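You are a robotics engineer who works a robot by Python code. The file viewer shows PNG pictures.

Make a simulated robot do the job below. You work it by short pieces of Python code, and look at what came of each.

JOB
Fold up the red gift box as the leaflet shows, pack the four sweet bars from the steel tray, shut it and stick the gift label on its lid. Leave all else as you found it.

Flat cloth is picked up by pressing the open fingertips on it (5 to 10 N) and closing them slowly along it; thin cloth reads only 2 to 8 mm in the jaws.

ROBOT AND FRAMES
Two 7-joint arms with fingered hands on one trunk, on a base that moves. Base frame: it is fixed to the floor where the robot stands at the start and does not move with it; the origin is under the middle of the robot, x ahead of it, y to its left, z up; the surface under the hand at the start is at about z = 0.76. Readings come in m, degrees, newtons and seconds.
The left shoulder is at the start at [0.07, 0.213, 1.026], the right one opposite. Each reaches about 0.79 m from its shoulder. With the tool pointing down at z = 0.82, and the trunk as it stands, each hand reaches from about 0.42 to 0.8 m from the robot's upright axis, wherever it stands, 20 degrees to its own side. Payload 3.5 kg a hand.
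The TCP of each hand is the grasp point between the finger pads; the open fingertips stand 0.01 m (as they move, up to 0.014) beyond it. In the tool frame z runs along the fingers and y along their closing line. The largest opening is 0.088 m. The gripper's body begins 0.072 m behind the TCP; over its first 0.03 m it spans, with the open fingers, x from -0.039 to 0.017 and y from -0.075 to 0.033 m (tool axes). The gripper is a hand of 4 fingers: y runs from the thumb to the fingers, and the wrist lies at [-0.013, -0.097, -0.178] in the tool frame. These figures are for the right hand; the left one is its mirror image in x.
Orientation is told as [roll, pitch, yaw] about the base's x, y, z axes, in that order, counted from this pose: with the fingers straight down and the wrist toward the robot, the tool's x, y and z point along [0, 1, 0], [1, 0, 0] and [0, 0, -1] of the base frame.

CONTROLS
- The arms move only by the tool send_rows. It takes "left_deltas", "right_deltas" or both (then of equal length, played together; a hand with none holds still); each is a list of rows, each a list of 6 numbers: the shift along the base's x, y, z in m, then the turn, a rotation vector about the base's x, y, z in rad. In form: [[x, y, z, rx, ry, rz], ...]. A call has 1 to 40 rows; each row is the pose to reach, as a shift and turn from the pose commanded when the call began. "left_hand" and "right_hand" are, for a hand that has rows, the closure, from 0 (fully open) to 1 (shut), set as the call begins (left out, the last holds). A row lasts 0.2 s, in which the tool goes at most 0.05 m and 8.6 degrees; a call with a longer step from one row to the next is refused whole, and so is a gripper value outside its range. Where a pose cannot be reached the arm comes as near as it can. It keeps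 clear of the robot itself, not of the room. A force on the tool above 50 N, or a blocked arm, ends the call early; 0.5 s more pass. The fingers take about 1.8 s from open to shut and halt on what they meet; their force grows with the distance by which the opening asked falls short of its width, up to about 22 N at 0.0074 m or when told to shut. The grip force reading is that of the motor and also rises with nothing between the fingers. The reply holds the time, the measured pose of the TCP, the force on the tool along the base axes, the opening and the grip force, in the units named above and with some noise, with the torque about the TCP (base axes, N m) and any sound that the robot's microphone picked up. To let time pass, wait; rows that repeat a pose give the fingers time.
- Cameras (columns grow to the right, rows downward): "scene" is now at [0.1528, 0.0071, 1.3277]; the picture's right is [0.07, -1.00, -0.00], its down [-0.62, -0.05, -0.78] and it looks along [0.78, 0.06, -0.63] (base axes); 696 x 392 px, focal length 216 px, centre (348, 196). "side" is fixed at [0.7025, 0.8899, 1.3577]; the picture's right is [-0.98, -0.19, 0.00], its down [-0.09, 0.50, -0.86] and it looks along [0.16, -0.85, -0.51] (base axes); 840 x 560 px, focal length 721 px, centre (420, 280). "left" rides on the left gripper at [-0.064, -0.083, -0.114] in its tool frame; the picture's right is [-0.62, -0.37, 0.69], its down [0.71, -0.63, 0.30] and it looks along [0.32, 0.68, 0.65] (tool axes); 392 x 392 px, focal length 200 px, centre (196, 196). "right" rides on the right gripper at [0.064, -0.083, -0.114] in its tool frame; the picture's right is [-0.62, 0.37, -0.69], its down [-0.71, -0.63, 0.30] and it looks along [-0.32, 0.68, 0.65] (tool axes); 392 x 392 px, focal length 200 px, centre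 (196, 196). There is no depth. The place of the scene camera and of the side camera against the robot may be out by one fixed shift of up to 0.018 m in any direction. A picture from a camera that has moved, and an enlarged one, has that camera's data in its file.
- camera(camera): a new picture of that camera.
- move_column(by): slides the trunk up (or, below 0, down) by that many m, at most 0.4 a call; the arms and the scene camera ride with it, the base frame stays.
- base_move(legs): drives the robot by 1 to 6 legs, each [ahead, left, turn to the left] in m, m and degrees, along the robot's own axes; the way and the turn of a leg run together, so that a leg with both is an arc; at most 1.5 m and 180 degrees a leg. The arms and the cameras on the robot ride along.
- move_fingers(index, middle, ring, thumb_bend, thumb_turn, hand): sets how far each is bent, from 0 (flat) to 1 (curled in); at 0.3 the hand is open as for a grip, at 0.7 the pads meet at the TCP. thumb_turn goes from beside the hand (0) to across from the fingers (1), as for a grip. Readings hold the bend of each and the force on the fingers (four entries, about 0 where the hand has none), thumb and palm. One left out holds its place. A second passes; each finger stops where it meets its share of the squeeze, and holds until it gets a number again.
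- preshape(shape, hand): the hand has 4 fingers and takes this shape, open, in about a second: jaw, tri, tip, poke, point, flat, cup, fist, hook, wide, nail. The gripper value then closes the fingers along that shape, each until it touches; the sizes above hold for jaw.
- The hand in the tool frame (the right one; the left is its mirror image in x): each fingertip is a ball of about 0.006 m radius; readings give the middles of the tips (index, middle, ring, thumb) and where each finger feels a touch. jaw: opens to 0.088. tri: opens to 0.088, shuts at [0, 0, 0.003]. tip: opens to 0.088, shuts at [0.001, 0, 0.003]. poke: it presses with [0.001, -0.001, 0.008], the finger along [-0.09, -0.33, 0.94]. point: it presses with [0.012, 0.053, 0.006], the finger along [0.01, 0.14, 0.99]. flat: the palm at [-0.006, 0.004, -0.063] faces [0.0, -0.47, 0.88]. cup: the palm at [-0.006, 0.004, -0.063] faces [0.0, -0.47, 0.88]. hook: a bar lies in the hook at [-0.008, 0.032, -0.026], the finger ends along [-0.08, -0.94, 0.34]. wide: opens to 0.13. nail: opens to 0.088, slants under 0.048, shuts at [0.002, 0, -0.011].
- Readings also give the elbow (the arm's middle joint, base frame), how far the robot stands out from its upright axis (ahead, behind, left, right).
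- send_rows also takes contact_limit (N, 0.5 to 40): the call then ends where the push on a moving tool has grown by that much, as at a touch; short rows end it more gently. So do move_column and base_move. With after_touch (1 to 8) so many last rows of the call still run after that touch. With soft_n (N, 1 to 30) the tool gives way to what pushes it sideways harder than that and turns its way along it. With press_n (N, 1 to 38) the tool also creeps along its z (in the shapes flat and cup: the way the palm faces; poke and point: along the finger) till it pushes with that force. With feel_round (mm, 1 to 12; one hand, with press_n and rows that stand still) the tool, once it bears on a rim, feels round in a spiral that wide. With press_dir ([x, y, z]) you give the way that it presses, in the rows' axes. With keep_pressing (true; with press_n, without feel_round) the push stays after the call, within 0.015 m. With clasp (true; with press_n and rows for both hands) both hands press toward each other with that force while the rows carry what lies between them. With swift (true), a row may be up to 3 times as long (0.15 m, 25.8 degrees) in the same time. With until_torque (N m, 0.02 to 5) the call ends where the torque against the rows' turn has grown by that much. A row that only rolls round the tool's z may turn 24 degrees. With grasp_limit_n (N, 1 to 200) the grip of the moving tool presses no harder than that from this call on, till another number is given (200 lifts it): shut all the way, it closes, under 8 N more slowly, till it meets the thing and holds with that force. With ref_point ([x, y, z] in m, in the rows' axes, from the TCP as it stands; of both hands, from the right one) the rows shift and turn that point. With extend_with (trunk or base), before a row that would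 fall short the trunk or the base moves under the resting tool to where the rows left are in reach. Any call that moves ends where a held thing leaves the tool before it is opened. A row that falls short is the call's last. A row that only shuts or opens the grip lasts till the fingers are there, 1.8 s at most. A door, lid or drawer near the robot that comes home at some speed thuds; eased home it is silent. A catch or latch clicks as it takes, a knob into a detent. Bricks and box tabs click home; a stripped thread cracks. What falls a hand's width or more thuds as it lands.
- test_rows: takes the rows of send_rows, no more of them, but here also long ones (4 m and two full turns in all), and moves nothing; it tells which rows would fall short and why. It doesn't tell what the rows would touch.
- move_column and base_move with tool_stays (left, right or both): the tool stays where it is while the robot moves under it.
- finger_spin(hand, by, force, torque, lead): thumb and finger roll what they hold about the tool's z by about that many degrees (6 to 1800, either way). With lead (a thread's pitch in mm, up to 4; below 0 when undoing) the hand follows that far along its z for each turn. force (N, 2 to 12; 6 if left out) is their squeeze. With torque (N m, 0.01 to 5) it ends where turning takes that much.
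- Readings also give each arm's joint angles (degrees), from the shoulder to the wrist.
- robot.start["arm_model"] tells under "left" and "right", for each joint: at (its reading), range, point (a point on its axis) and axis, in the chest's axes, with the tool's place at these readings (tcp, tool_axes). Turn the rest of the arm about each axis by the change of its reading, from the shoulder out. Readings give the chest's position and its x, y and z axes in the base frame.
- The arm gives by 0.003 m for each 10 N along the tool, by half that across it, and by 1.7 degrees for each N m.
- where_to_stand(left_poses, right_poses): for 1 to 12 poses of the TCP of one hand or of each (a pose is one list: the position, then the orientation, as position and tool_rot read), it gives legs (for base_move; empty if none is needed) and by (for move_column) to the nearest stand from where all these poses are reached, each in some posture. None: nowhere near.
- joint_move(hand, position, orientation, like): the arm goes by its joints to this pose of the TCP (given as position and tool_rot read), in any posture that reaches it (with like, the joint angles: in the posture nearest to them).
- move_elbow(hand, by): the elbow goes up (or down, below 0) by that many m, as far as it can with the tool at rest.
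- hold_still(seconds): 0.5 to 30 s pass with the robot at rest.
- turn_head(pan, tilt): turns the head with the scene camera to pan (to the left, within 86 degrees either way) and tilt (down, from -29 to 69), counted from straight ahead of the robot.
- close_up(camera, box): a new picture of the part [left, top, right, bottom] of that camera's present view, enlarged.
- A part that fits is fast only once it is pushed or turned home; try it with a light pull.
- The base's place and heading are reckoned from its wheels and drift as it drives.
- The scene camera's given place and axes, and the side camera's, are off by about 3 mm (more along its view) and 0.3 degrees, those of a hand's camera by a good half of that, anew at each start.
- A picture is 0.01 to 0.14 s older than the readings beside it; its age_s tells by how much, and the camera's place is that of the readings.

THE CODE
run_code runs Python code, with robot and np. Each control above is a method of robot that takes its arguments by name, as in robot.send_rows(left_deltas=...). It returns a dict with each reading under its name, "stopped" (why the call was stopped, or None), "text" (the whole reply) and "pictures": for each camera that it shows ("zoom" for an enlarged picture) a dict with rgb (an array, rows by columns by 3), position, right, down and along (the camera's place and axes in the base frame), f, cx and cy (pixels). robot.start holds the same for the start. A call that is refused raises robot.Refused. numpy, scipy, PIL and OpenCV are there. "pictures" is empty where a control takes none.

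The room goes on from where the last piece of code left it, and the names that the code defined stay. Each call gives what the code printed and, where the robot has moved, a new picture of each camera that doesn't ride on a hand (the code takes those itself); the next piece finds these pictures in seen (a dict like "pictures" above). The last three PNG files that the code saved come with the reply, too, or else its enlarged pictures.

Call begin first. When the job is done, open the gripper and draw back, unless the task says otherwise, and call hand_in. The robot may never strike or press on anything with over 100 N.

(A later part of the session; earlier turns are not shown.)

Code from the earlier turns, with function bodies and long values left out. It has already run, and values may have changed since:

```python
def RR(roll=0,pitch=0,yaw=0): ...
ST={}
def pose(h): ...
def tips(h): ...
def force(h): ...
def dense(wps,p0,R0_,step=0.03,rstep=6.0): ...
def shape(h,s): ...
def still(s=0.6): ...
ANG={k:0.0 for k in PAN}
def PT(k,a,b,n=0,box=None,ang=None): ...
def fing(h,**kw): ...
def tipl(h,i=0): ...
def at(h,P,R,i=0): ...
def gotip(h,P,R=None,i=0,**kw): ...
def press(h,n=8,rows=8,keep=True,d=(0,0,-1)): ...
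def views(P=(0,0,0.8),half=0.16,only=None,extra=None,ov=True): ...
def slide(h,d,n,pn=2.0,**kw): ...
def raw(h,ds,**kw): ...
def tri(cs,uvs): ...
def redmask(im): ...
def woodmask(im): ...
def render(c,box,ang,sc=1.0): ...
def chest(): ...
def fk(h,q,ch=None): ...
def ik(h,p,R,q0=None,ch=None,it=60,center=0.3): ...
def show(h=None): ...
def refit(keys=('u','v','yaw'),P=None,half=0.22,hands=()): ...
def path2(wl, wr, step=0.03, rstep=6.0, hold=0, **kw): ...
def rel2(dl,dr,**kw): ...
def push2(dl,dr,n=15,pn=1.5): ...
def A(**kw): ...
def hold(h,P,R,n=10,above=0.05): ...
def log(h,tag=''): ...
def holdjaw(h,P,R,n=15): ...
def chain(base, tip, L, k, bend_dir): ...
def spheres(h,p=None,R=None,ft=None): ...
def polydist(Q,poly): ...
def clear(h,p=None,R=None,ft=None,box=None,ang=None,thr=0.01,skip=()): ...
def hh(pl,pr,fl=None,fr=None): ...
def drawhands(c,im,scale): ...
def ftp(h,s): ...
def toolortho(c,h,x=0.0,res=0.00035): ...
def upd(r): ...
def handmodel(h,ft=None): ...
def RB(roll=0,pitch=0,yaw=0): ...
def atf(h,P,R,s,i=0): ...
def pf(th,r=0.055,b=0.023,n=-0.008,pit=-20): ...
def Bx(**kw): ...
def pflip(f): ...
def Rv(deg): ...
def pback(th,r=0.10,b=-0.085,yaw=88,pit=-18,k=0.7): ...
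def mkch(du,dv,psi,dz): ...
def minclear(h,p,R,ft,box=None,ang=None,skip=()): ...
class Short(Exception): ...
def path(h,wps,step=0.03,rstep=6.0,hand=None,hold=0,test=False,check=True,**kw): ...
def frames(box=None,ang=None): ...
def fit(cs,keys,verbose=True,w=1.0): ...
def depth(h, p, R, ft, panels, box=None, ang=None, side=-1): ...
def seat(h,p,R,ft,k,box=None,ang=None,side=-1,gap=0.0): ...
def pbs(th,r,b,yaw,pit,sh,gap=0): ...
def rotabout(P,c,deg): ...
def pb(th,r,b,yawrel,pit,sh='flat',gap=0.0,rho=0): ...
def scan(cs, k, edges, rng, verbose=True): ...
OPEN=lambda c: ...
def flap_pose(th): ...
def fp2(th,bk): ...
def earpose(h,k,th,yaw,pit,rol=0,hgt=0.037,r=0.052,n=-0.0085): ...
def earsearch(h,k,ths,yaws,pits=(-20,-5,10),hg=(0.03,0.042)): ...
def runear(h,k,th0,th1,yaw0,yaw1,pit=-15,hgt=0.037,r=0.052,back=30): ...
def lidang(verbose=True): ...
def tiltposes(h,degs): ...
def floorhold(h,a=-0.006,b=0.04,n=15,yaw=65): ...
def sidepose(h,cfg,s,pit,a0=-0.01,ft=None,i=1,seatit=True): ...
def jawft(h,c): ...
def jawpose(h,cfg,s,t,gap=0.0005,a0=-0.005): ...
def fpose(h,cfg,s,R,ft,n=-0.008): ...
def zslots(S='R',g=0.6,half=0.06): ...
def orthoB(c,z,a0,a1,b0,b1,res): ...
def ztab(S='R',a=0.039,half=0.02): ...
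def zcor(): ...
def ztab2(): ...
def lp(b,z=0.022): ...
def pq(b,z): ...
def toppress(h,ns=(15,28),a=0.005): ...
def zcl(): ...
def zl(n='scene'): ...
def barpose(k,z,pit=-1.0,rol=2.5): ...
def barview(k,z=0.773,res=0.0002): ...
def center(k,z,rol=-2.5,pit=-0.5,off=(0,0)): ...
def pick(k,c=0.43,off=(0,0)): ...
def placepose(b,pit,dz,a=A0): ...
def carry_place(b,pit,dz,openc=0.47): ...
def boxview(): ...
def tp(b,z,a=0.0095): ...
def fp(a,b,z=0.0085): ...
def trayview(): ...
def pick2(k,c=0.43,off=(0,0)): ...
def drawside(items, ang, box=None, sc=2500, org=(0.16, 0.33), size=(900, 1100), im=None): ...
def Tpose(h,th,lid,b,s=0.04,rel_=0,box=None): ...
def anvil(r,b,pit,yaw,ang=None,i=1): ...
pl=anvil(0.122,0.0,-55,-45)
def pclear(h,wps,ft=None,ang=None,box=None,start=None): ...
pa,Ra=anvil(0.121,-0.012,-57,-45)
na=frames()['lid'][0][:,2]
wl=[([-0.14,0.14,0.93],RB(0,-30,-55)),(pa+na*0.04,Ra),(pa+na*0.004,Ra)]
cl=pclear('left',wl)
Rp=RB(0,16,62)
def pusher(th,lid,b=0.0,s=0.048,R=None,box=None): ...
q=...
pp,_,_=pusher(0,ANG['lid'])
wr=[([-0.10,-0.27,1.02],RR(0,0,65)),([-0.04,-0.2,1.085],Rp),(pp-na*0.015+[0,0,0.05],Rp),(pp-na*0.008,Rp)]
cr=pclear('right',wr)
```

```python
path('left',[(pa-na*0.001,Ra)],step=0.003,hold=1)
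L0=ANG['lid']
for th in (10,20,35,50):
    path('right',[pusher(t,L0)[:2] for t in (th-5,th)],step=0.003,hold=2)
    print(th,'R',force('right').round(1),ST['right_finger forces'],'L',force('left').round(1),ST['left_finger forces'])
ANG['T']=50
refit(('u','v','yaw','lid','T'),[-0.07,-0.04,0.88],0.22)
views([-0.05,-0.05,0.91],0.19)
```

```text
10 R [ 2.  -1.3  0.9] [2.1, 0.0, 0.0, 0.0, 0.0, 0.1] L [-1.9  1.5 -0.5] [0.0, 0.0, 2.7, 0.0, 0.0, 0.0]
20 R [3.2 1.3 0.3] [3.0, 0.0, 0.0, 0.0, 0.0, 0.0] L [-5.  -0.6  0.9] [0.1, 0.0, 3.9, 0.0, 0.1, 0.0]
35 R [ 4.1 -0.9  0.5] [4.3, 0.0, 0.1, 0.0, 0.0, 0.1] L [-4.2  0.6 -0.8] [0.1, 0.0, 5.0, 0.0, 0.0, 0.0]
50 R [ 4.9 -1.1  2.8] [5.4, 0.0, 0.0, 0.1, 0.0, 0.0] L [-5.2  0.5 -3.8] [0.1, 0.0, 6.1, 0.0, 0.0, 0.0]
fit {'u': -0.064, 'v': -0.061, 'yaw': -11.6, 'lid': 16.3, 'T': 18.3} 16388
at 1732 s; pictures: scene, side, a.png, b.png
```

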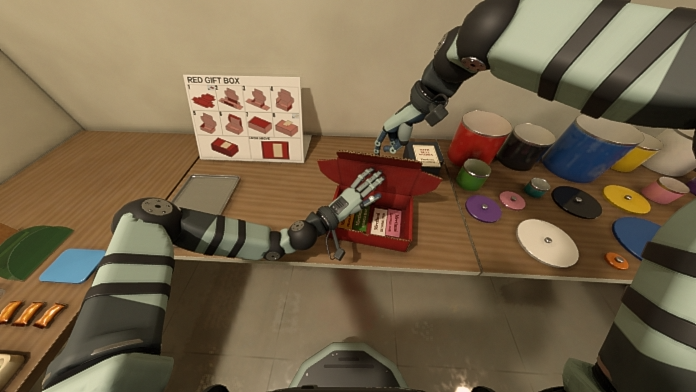

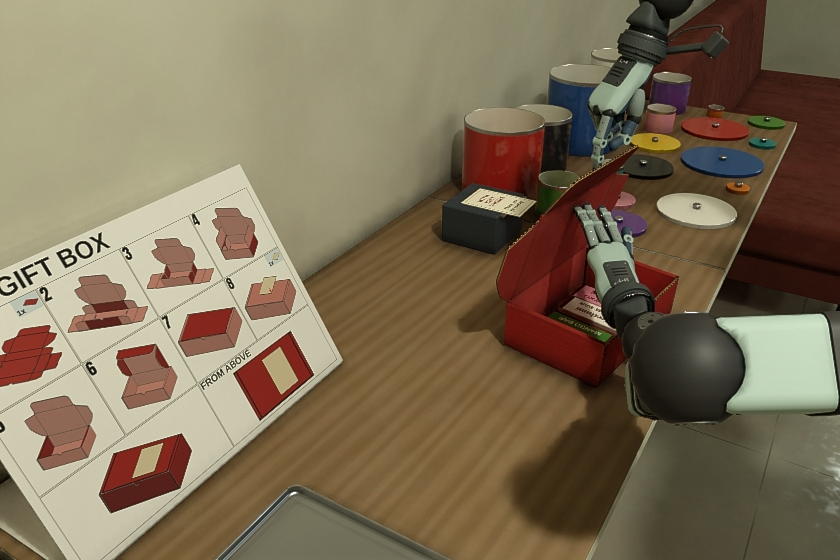

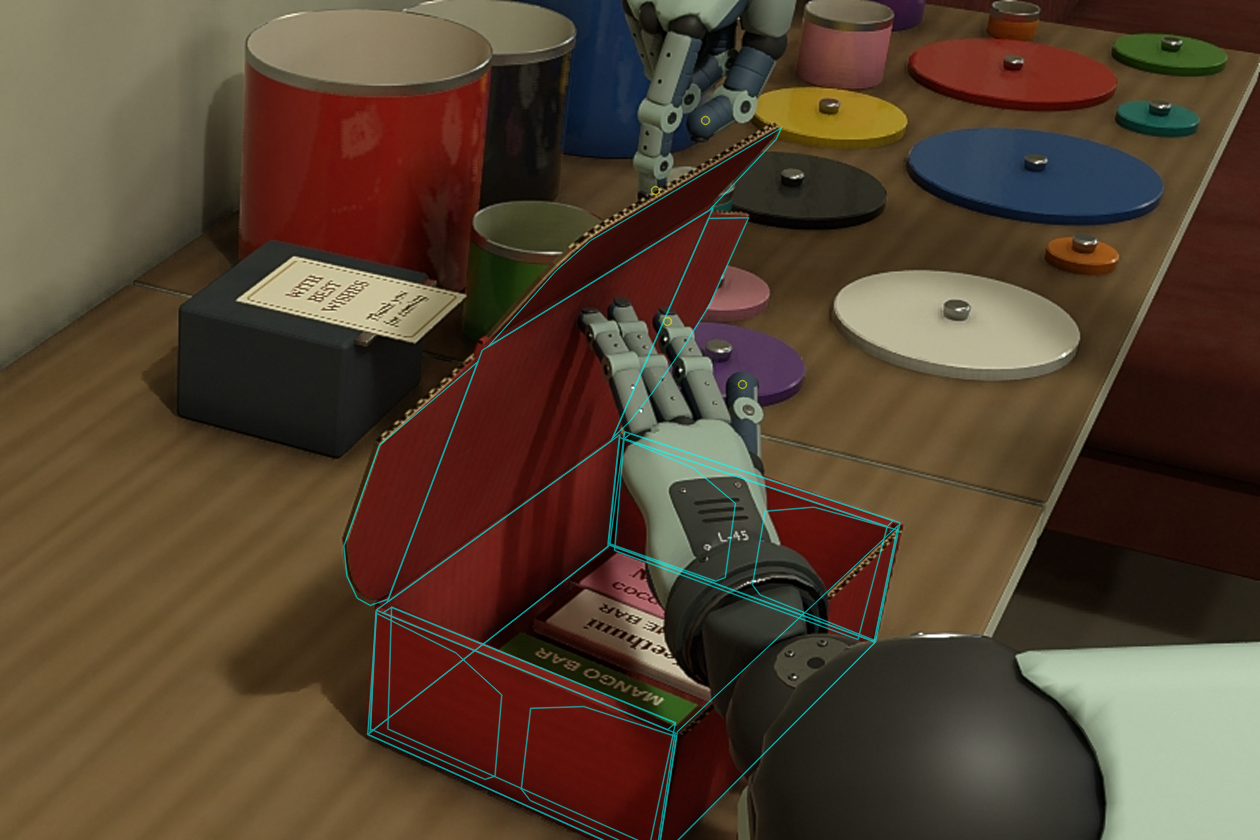

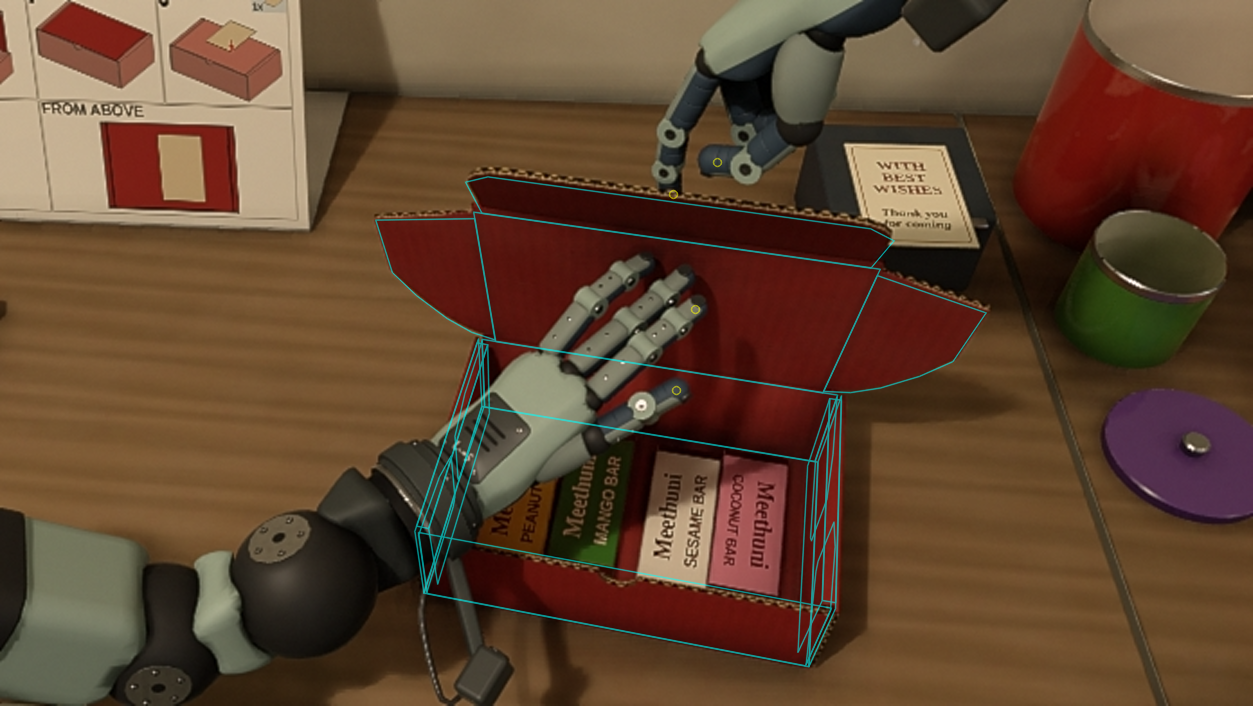

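```python
ps=[pusher(t,l)[:2] for t,l in ((14,12),(8,6),(2,0),(-4,-6))]
path('right',ps,step=0.005,hold=2); print(force('right').round(1),force('left').round(1))
ANG['T']=3; ANG['lid']=0
refit(('u','v','yaw','lid','T'),[-0.04,-0.04,0.88],0.22)
views([-0.03,-0.05,0.91],0.19)
ft=np.array(ST['left_fingertips']); print(ft.round(4))
for pit,yaw in ((-57,-21),(-60,-21),(-57,-25)):
    p,R=anvil(0.14,-0.009,pit,yaw); q,e,er,m=ik('left',p,R)
    Rl,tl=frames()['lid']; print(pit,yaw,round(e,4),round(m),((p+ft@R.T-tl)@Rl).round(4).tolist(),clear('left',p,R,None,None,A(T=55),thr=0.03))
```

```text
[0.1 0.8 0.2] [ 0.3 -0.3 -0.4]
fit {'u': -0.0622, 'v': -0.0602, 'yaw': -11.9, 'lid': 4.3, 'T': 2.0} 13384
[[-0.01    0.0802 -0.0209]
 [ 0.0099  0.0879 -0.0126]
 [ 0.0276  0.0825 -0.021 ]
 [-0.0344  0.0475 -0.0391]]
-57 -21 0.0 26 [[0.279, -0.0234, 0.0217], [0.28, -0.0088, 0.004], [0.2802, 0.0113, 0.007], [0.2635, -0.0343, 0.0621]] {'lid': ('m3', -2), 'T': ('m3', 2)}
-60 -21 0.0 24 [[0.2785, -0.0235, 0.0215], [0.2801, -0.0089, 0.0039], [0.2798, 0.0112, 0.0069], [0.2613, -0.0348, 0.0611]] {'lid': ('m3', -2), 'T': ('m3', 2)}
-57 -25 0.0 30 [[0.279, -0.0223, 0.0237], [0.28, -0.009, 0.0051], [0.2801, 0.0113, 0.0067], [0.2636, -0.0304, 0.0649]] {'lid': ('m3', -1), 'T': ('m3', 2)}
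at 1737 s; pictures: scene, side, a.png, b.png
```

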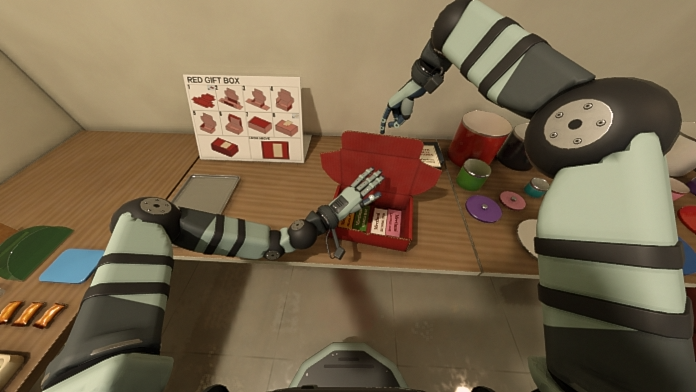

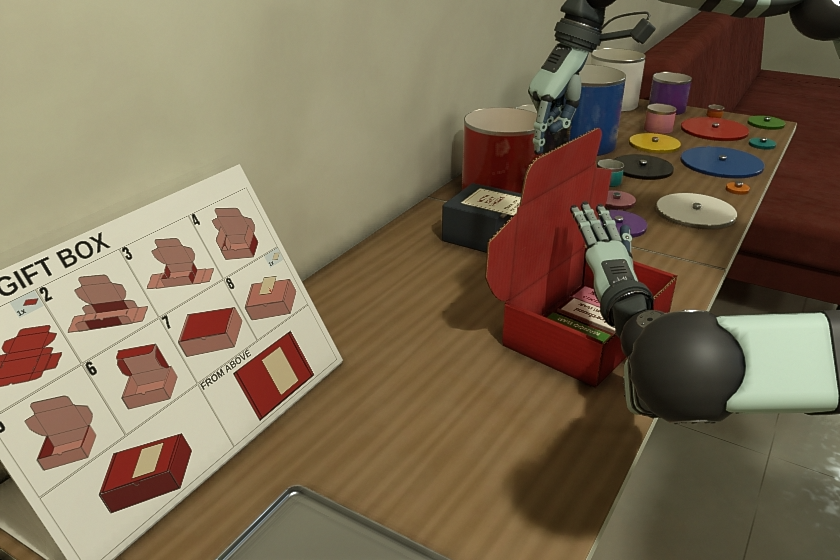

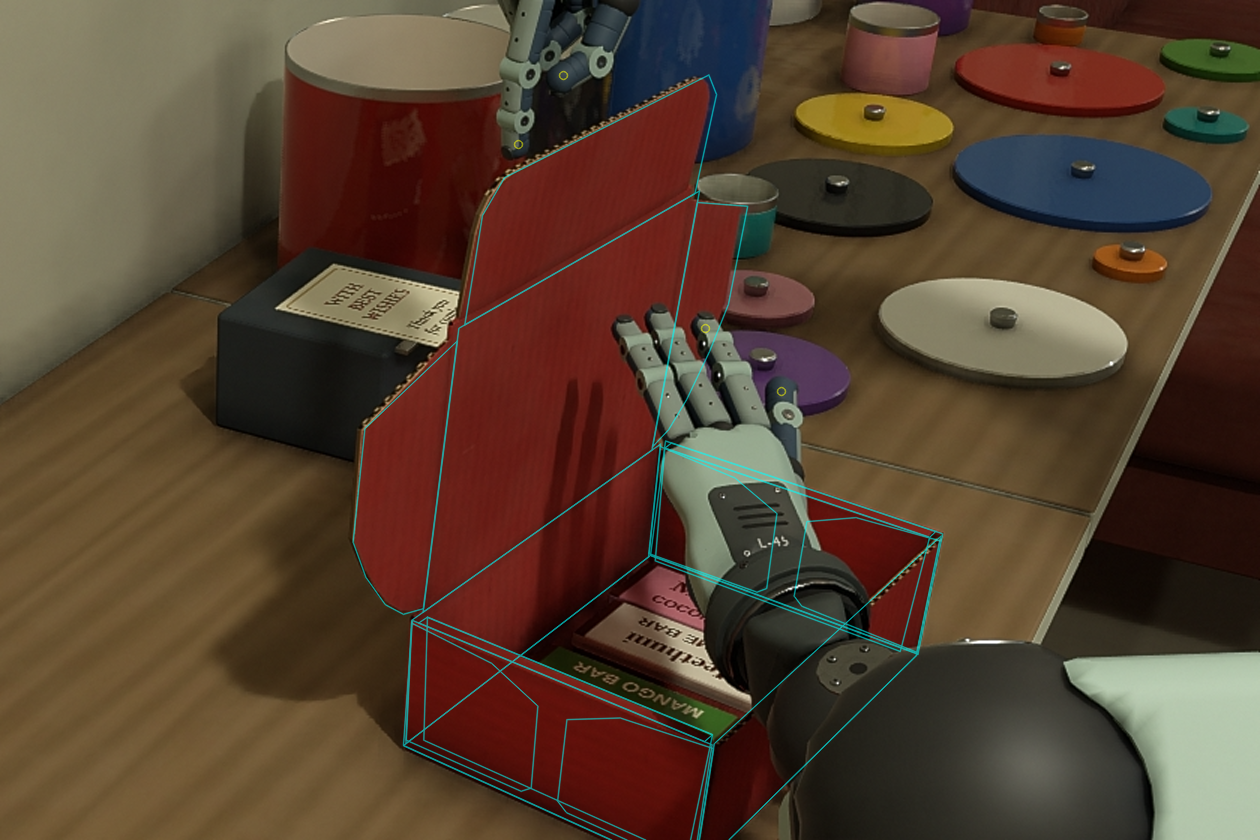

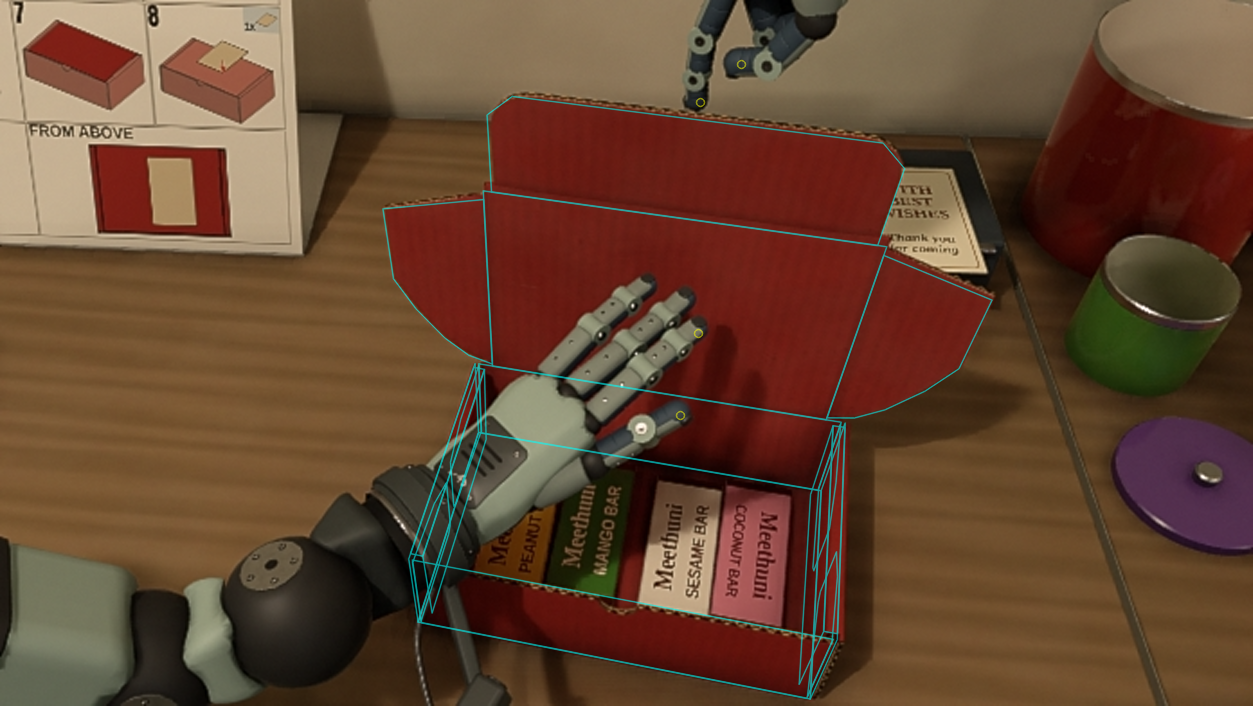

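```python
def anvil2(r,an=None,b=0.0,pit=-58,yaw=-28,gap=0.0):
    R=RB(0,pit,yaw); ft=np.array(ST['left_fingertips']) if False else FTL
    p=PT('lid',0.1425+r,b,0.006+gap,None,an)-R@ft[1:3].mean(0); return p,R
FTL=np.array(ST['left_fingertips'])
wl=[anvil2(0.135,gap=0.025),anvil2(0.1425,gap=0.008),anvil2(0.1425,gap=0.0)]
print(pclear('left',wl))
path('left',wl[:2],step=0.012); path('left',wl[2:],step=0.003,hold=1)
L0=ANG['lid']
path('right',[pusher(-3,L0-2,s=0.052)[:2]],step=0.008,hold=1)
for th in (12,24,36,48):
    path('right',[pusher(t,L0,s=0.052-t*0.0001)[:2] for t in (th-6,th)],step=0.003,hold=2)
    print(th,'R',force('right').round(1),ST['right_finger forces'],'L',force('left').round(1),ST['left_finger forces'])
ANG['T']=35; ANG['lid']=10
refit(('u','v','yaw','lid','T'),[-0.04,-0.04,0.88],0.22)
views([-0.03,-0.05,0.91],0.19)
```

```text
{'lid': ('m3', 0), 'T': ('m3', 0)}
12 R [ 1.8 -0.1 -0.7] [1.8, 0.1, 0.0, 0.1, 0.0, 0.1] L [-2.6  0.6  0.5] [0.0, 0.0, 1.9, 0.0, 0.0, 0.0]
24 R [ 4.3 -1.1  0.6] [3.7, 0.0, 0.0, 0.0, 0.0, 0.0] L [-3.6  1.6 -2.3] [0.0, 0.0, 4.7, 0.0, 0.0, 0.0]
36 R [ 4.8 -1.4  2.3] [5.8, 0.0, 0.0, 0.0, 0.1, 0.0] L [-5.3  1.1 -3.7] [0.0, 4.5, 2.3, 0.1, 0.1, 0.0]
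48 R [ 3.3 -1.2  3.2] [5.0, 0.1, 0.0, 0.0, 0.0, 0.0] L [-3.2  2.9 -4.5] [0.0, 5.6, 0.1, 0.0, 0.1, 0.0]
fit {'u': -0.034, 'v': -0.0671, 'yaw': -10.1, 'lid': 16.2, 'T': 32.3} 14496
at 1749 s; pictures: scene, side, a.png, b.png
```

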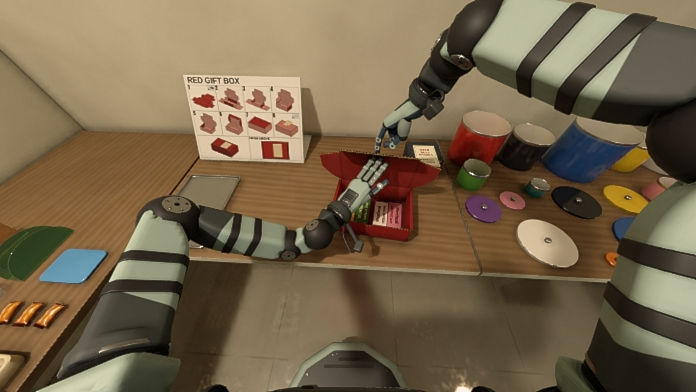

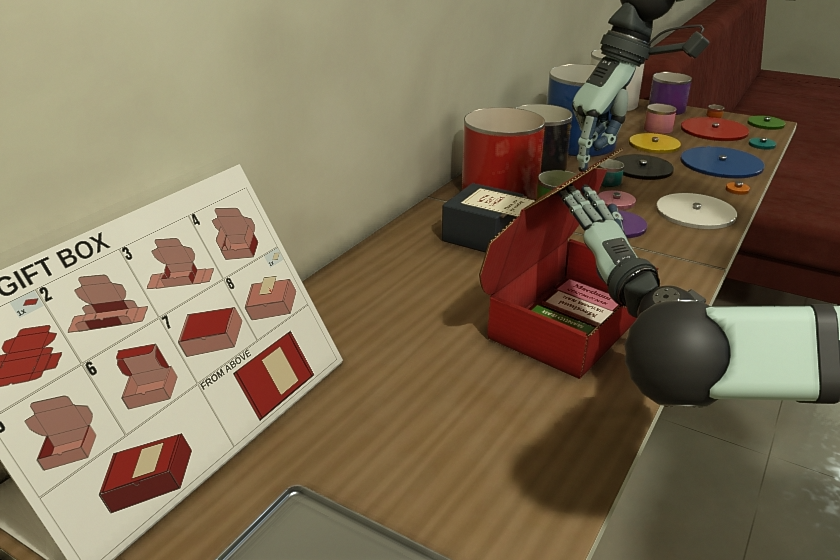

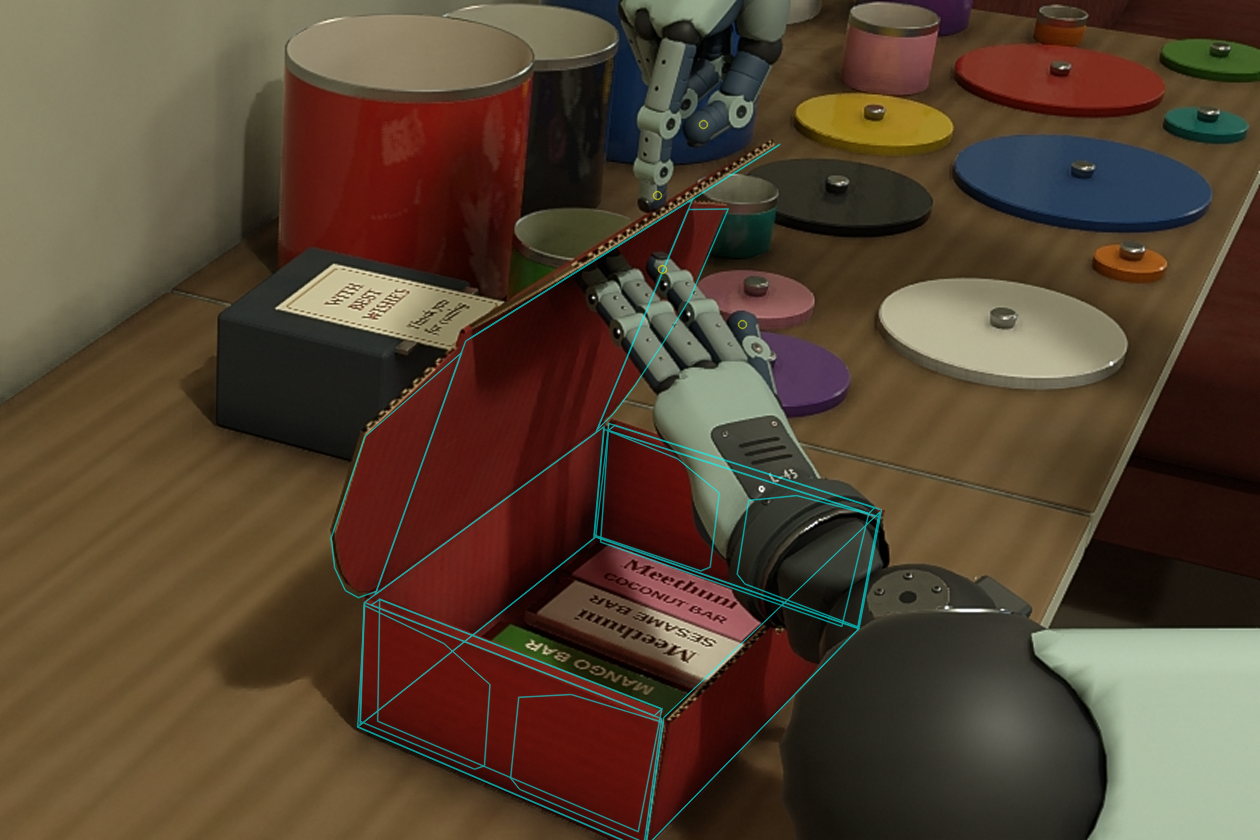

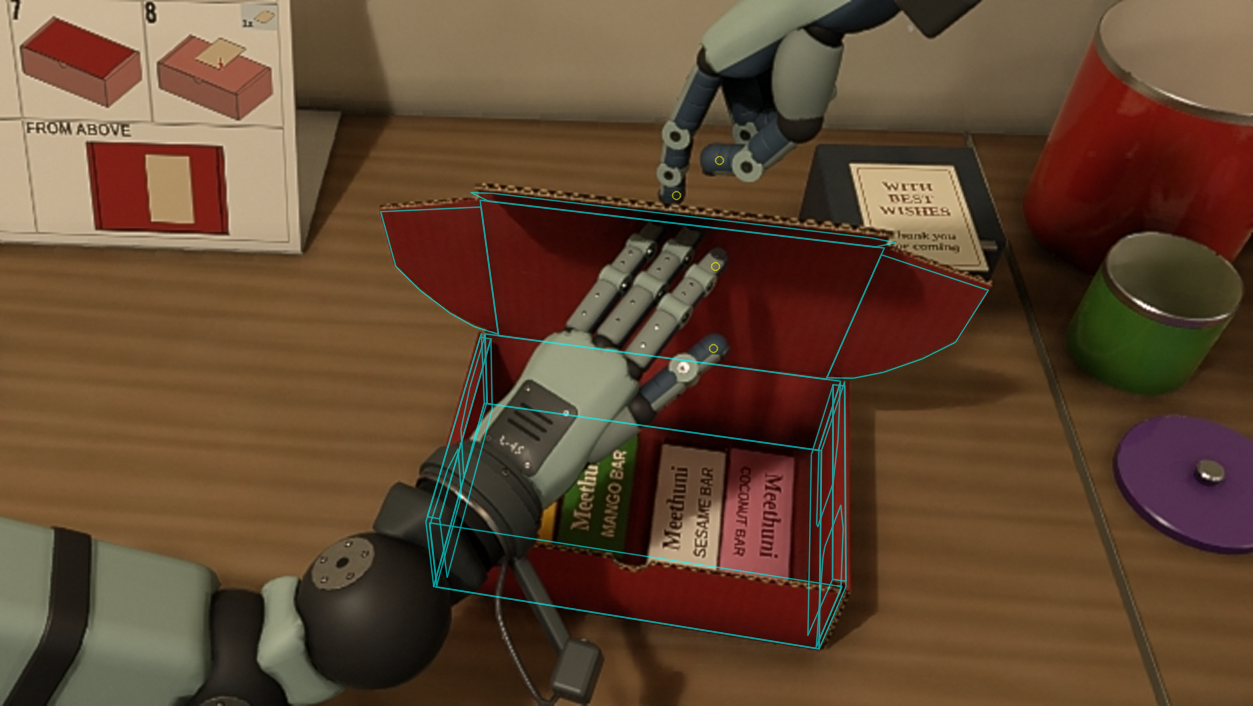

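```python
def inpanel(k,P,an=None):
    R,t=frames(None,an)[k]; return (np.asarray(P)-t)@R
print(inpanel('lid',tips('left')).round(4).tolist(), inpanel('T',tips('right')[0]).round(4))
pl0,Rl0=pose('left'); pr0,Rr0=pose('right'); up=frames()['lid'][0][:,0]
qa=inpanel('T',tips('right')[0]); tl_=tipl('right',0); T0=ANG['T']
def rp(th): return (PT('T',qa[0],qa[1],qa[2],None,A(T=th))-Rr0@tl_,Rr0)
def lp(th): return (pl0-up*np.interp(th,[T0,45,70,100],[0,0.005,0.012,0.026]),Rl0)
for th in (45,60,80,100): print(th,clear('left',*lp(th),None,None,A(T=th),thr=0.02),hh(lp(th),rp(th)))
for th in (45,57,70):
    path2([lp(th-6),lp(th)],[rp(th-6),rp(th)],step=0.003,hold=2)
    print(th,'R',force('right').round(1),ST['right_finger forces'],'L',force('left').round(1),ST['left_finger forces'])
ANG['T']=70
refit(('u','v','yaw','lid','T'),[-0.02,-0.04,0.88],0.22)
views([-0.01,-0.05,0.9],0.19)
```

```text
[[0.2912, -0.022, 0.0267], [0.2884, -0.0095, 0.0088], [0.2868, 0.009, 0.0074], [0.2843, -0.0262, 0.0698]] [ 0.3376  0.0022 -0.0094]
45 {'lid': ('r3', 1), 'T': ('m3', 2)} ('m2', 'i3', 24)
60 {'lid': ('r3', 1), 'T': ('m2', 3)} ('m1', 'i3', 18)
80 {'lid': ('r3', 1), 'T': ('m2', 4)} ('m1', 'i3', 11)
100 {'lid': ('r3', 1), 'T': ('m1', -1)} ('m1', 'i3', 6)
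45 R [ 3.4 -2.4  4.6] [5.2, 0.1, 0.0, 0.0, 0.1, 0.0] L [-4.4  2.5 -5. ] [0.0, 6.2, 0.3, 0.1, 0.0, 0.0]
57 R [3.2 0.5 2.8] [3.9, 0.1, 0.0, 0.0, 0.1, 0.1] L [-3.7  0.7 -4.9] [0.0, 3.2, 1.9, 0.0, 0.0, 0.0]
70 R [1.8 1.6 3.3] [4.1, 0.0, 0.0, 0.2, 0.1, 0.0] L [-2.4 -1.4 -1.6] [0.0, 2.6, 1.9, 0.0, 0.1, 0.0]
fit {'u': -0.0298, 'v': -0.0673, 'yaw': -8.6, 'lid': 17.3, 'T': 65.9} 13448
at 1755 s; pictures: scene, side, a.png, b.png
```

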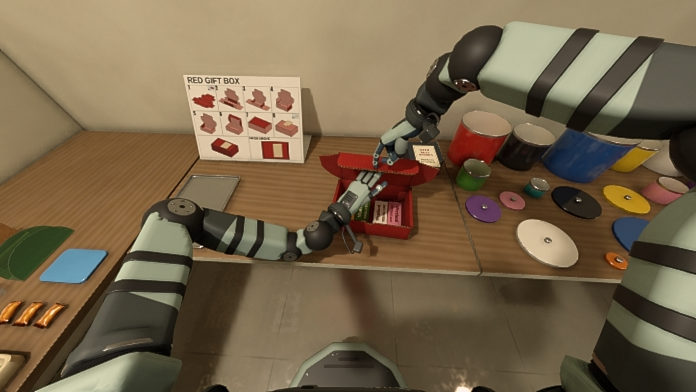

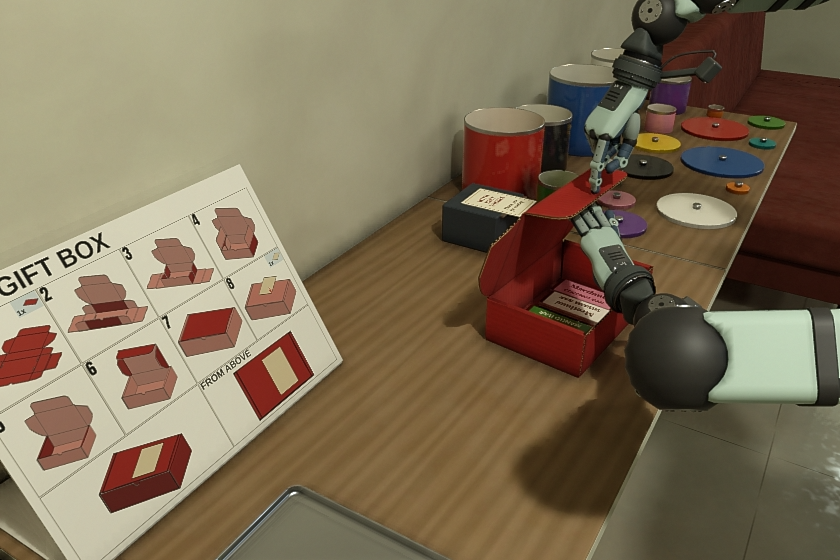

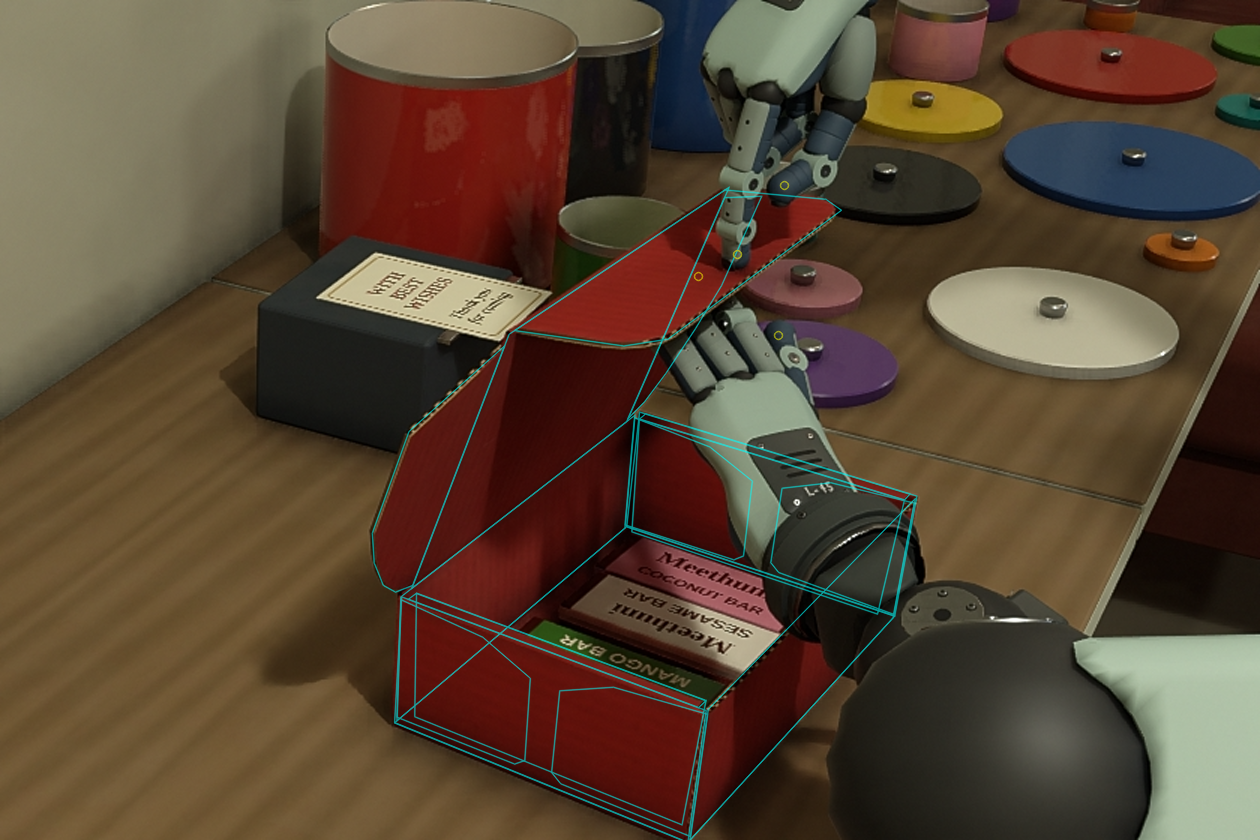

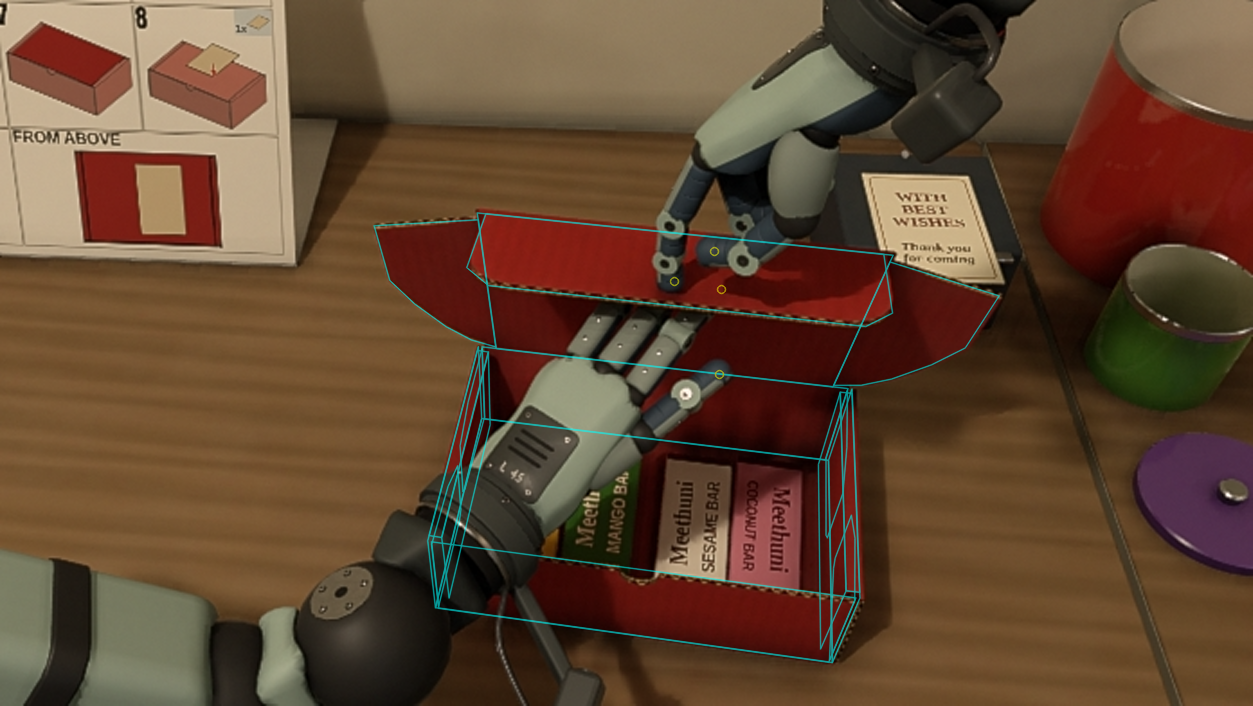

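```python
pl0,Rl0=pose('left'); pr0,Rr0=pose('right'); up=frames()['lid'][0][:,0]
qa=inpanel('T',tips('right')[0]); T0=ANG['T']; print(qa.round(4),inpanel('lid',tips('left')).round(4).tolist())
def lp(th): return (pl0-up*np.interp(th,[T0,80,97],[0,0.010,0.024]),Rl0)
for th in (80,97): print(th,clear('left',*lp(th),None,None,A(T=th),thr=0.02),hh(lp(th),rp(th)))
for th in (76,86,96):
    path2([lp(th-5),lp(th)],[rp(th-5),rp(th)],step=0.003,hold=2)
    print(th,'R',force('right').round(1),ST['right_finger forces'],'L',force('left').round(1),ST['left_finger forces'])
ANG['T']=94
refit(('u','v','yaw','lid','T'),[-0.02,-0.04,0.88],0.22)
views([-0.01,-0.05,0.9],0.19)
```

```text
[ 0.3401  0.0007 -0.0062] [[0.2821, -0.0229, 0.0276], [0.2812, -0.012, 0.0091], [0.2779, 0.008, 0.0081], [0.2747, -0.0263, 0.0712]]
80 {'lid': ('r3', 2), 'T': ('m2', 6)} ('m1', 'i3', 12)
97 {'F': ('wrist', 14), 'lid': ('r3', 2), 'T': ('m1', 8)} ('m1', 'i3', 12)
76 R [0.5 0.8 3.8] [4.2, 0.1, 0.0, 0.1, 0.0, 0.0] L [-3.2  0.9 -3.5] [0.1, 2.0, 1.4, 0.0, 0.0, 0.1]
86 R [0.2 0.8 3.2] [3.5, 0.1, 0.1, 0.1, 0.0, 0.1] L [-1.2 -0.9 -1.1] [0.0, 0.0, 1.8, 0.1, 0.0, 0.0]
96 R [ 0.3 -0.9  3.6] [3.3, 0.0, 0.0, 0.0, 0.0, 0.0] L [-0.9  0.   0.3] [0.0, 0.1, 1.4, 0.1, 0.0, 0.1]
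fit {'u': -0.0291, 'v': -0.0665, 'yaw': -8.6, 'lid': 16.8, 'T': 99.7} 13243
at 1759 s; pictures: scene, side, a.png, b.png
```

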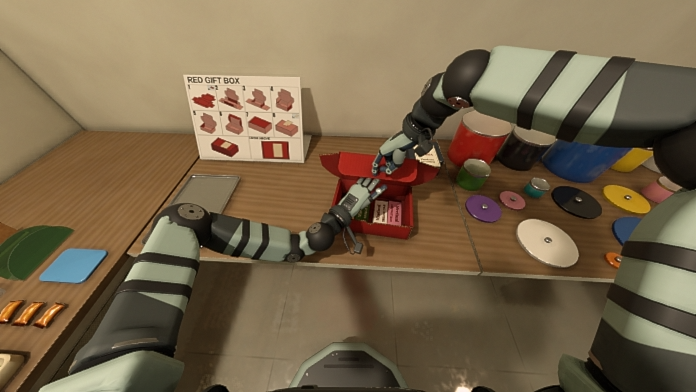

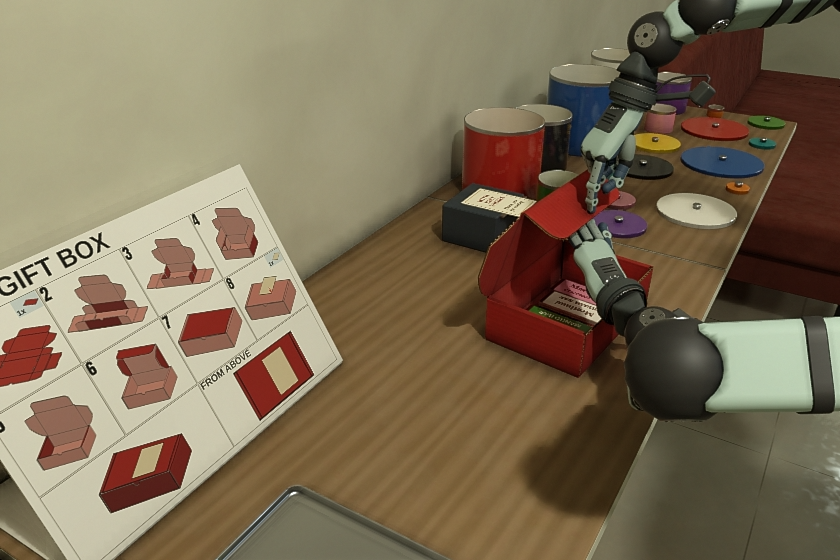

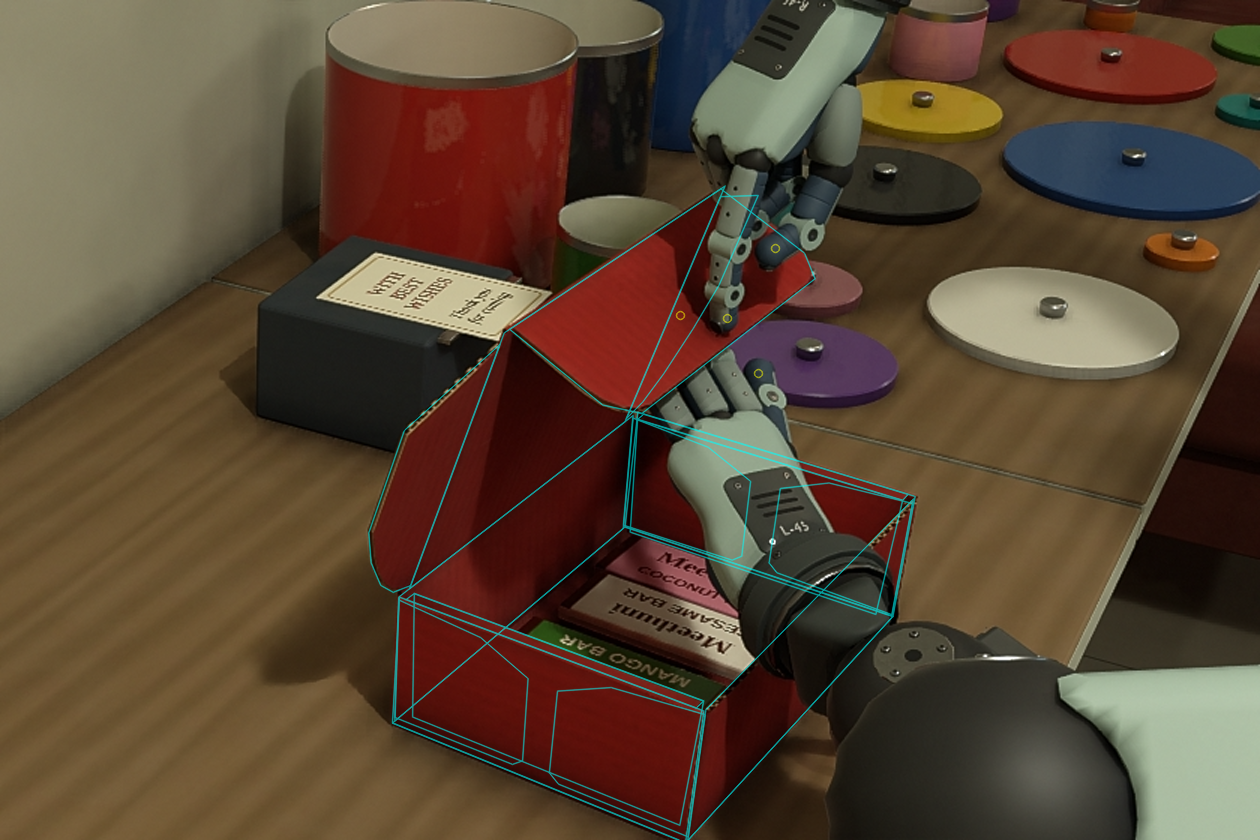

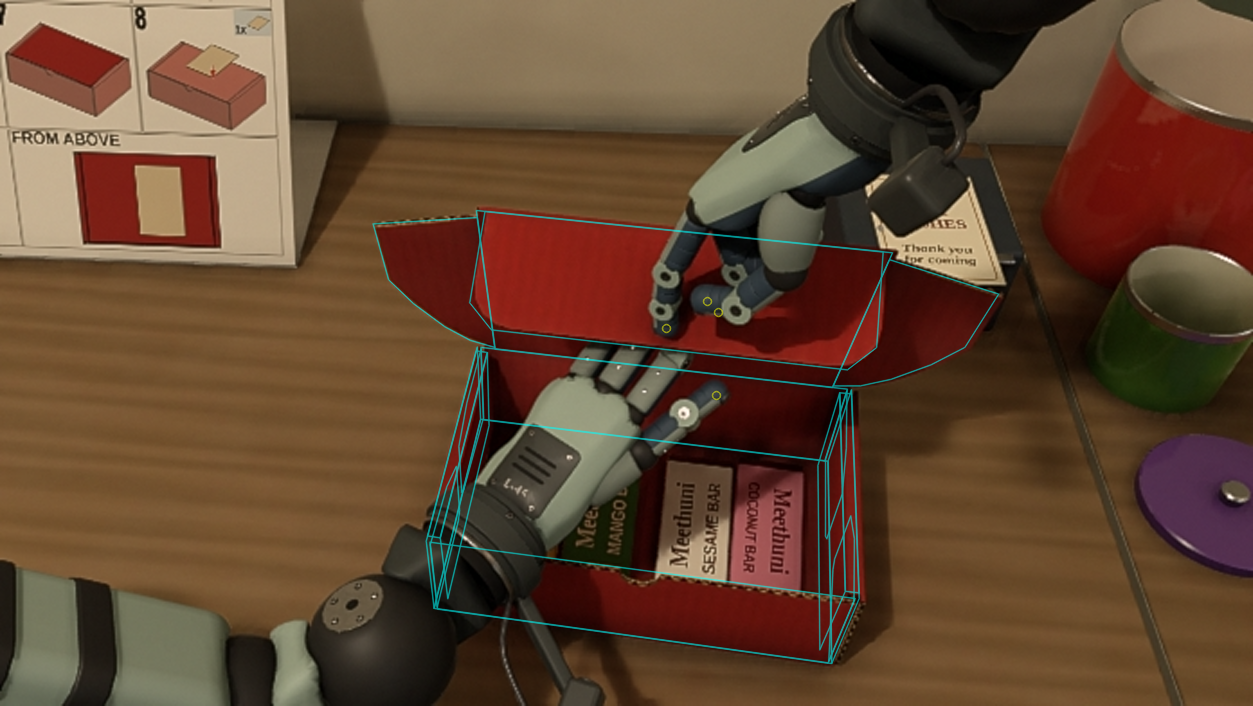

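```python
qa=inpanel('T',tips('right')[0]); Rr0=pose('right')[1]
def rp2(th,l): return (PT('T',qa[0]-0.003,qa[1],qa[2],None,A(T=th,lid=l))-Rr0@tl_,Rr0)
for th,l in ((92,15),(84,12),(76,9),(66,6),(55,3)):
    path('right',[rp2(th,l)],step=0.004,hold=1); print(th,l,force('right').round(1),ST['right_finger forces'][0],ST['left_finger forces'][:3])
p,R=pose('right')
path('right',[(p+[0,0,0.03],R),([-0.03,-0.28,1.03],RR(0,5,65)),([-0.10,-0.33,0.97],RR(0,0,65))],step=0.025)
p,R=pose('left'); na=frames()['lid'][0][:,2]
wl=[(p+[-0.075,0.05,0.0],R),([-0.13,0.16,0.92],RB(0,-30,-55)),([-0.12,0.25,0.90],RR(0,0,-70))]
ANG['T']=75; ANG['lid']=5
print(pclear('left',wl)); path('left',wl,step=0.02)
refit(('u','v','yaw','lid','T','fL','fR'),[-0.02,-0.04,0.88],0.22)
views([-0.01,-0.05,0.9],0.19)
```

```text
92 15 [-1.  -0.8  1.8] 2.1 [0.0, 0.0, 0.0]
84 12 [-0.   0.1  1. ] 1.6 [0.0, 0.1, 0.1]
76 9 [-0.3 -0.7  0.6] 1.1 [0.1, 0.1, 0.0]
66 6 [0.8 0.8 0.5] 0.0 [0.0, 0.1, 0.0]
55 3 [ 0.5 -0.3 -0.5] 0.0 [0.0, 0.1, 0.0]
{}
fit {'u': -0.029, 'v': -0.0665, 'yaw': -8.9, 'lid': 5.9, 'T': 70.3, 'fL': 3.1, 'fR': 3.4} 12884
at 1775 s; pictures: scene, side, a.png, b.png
```

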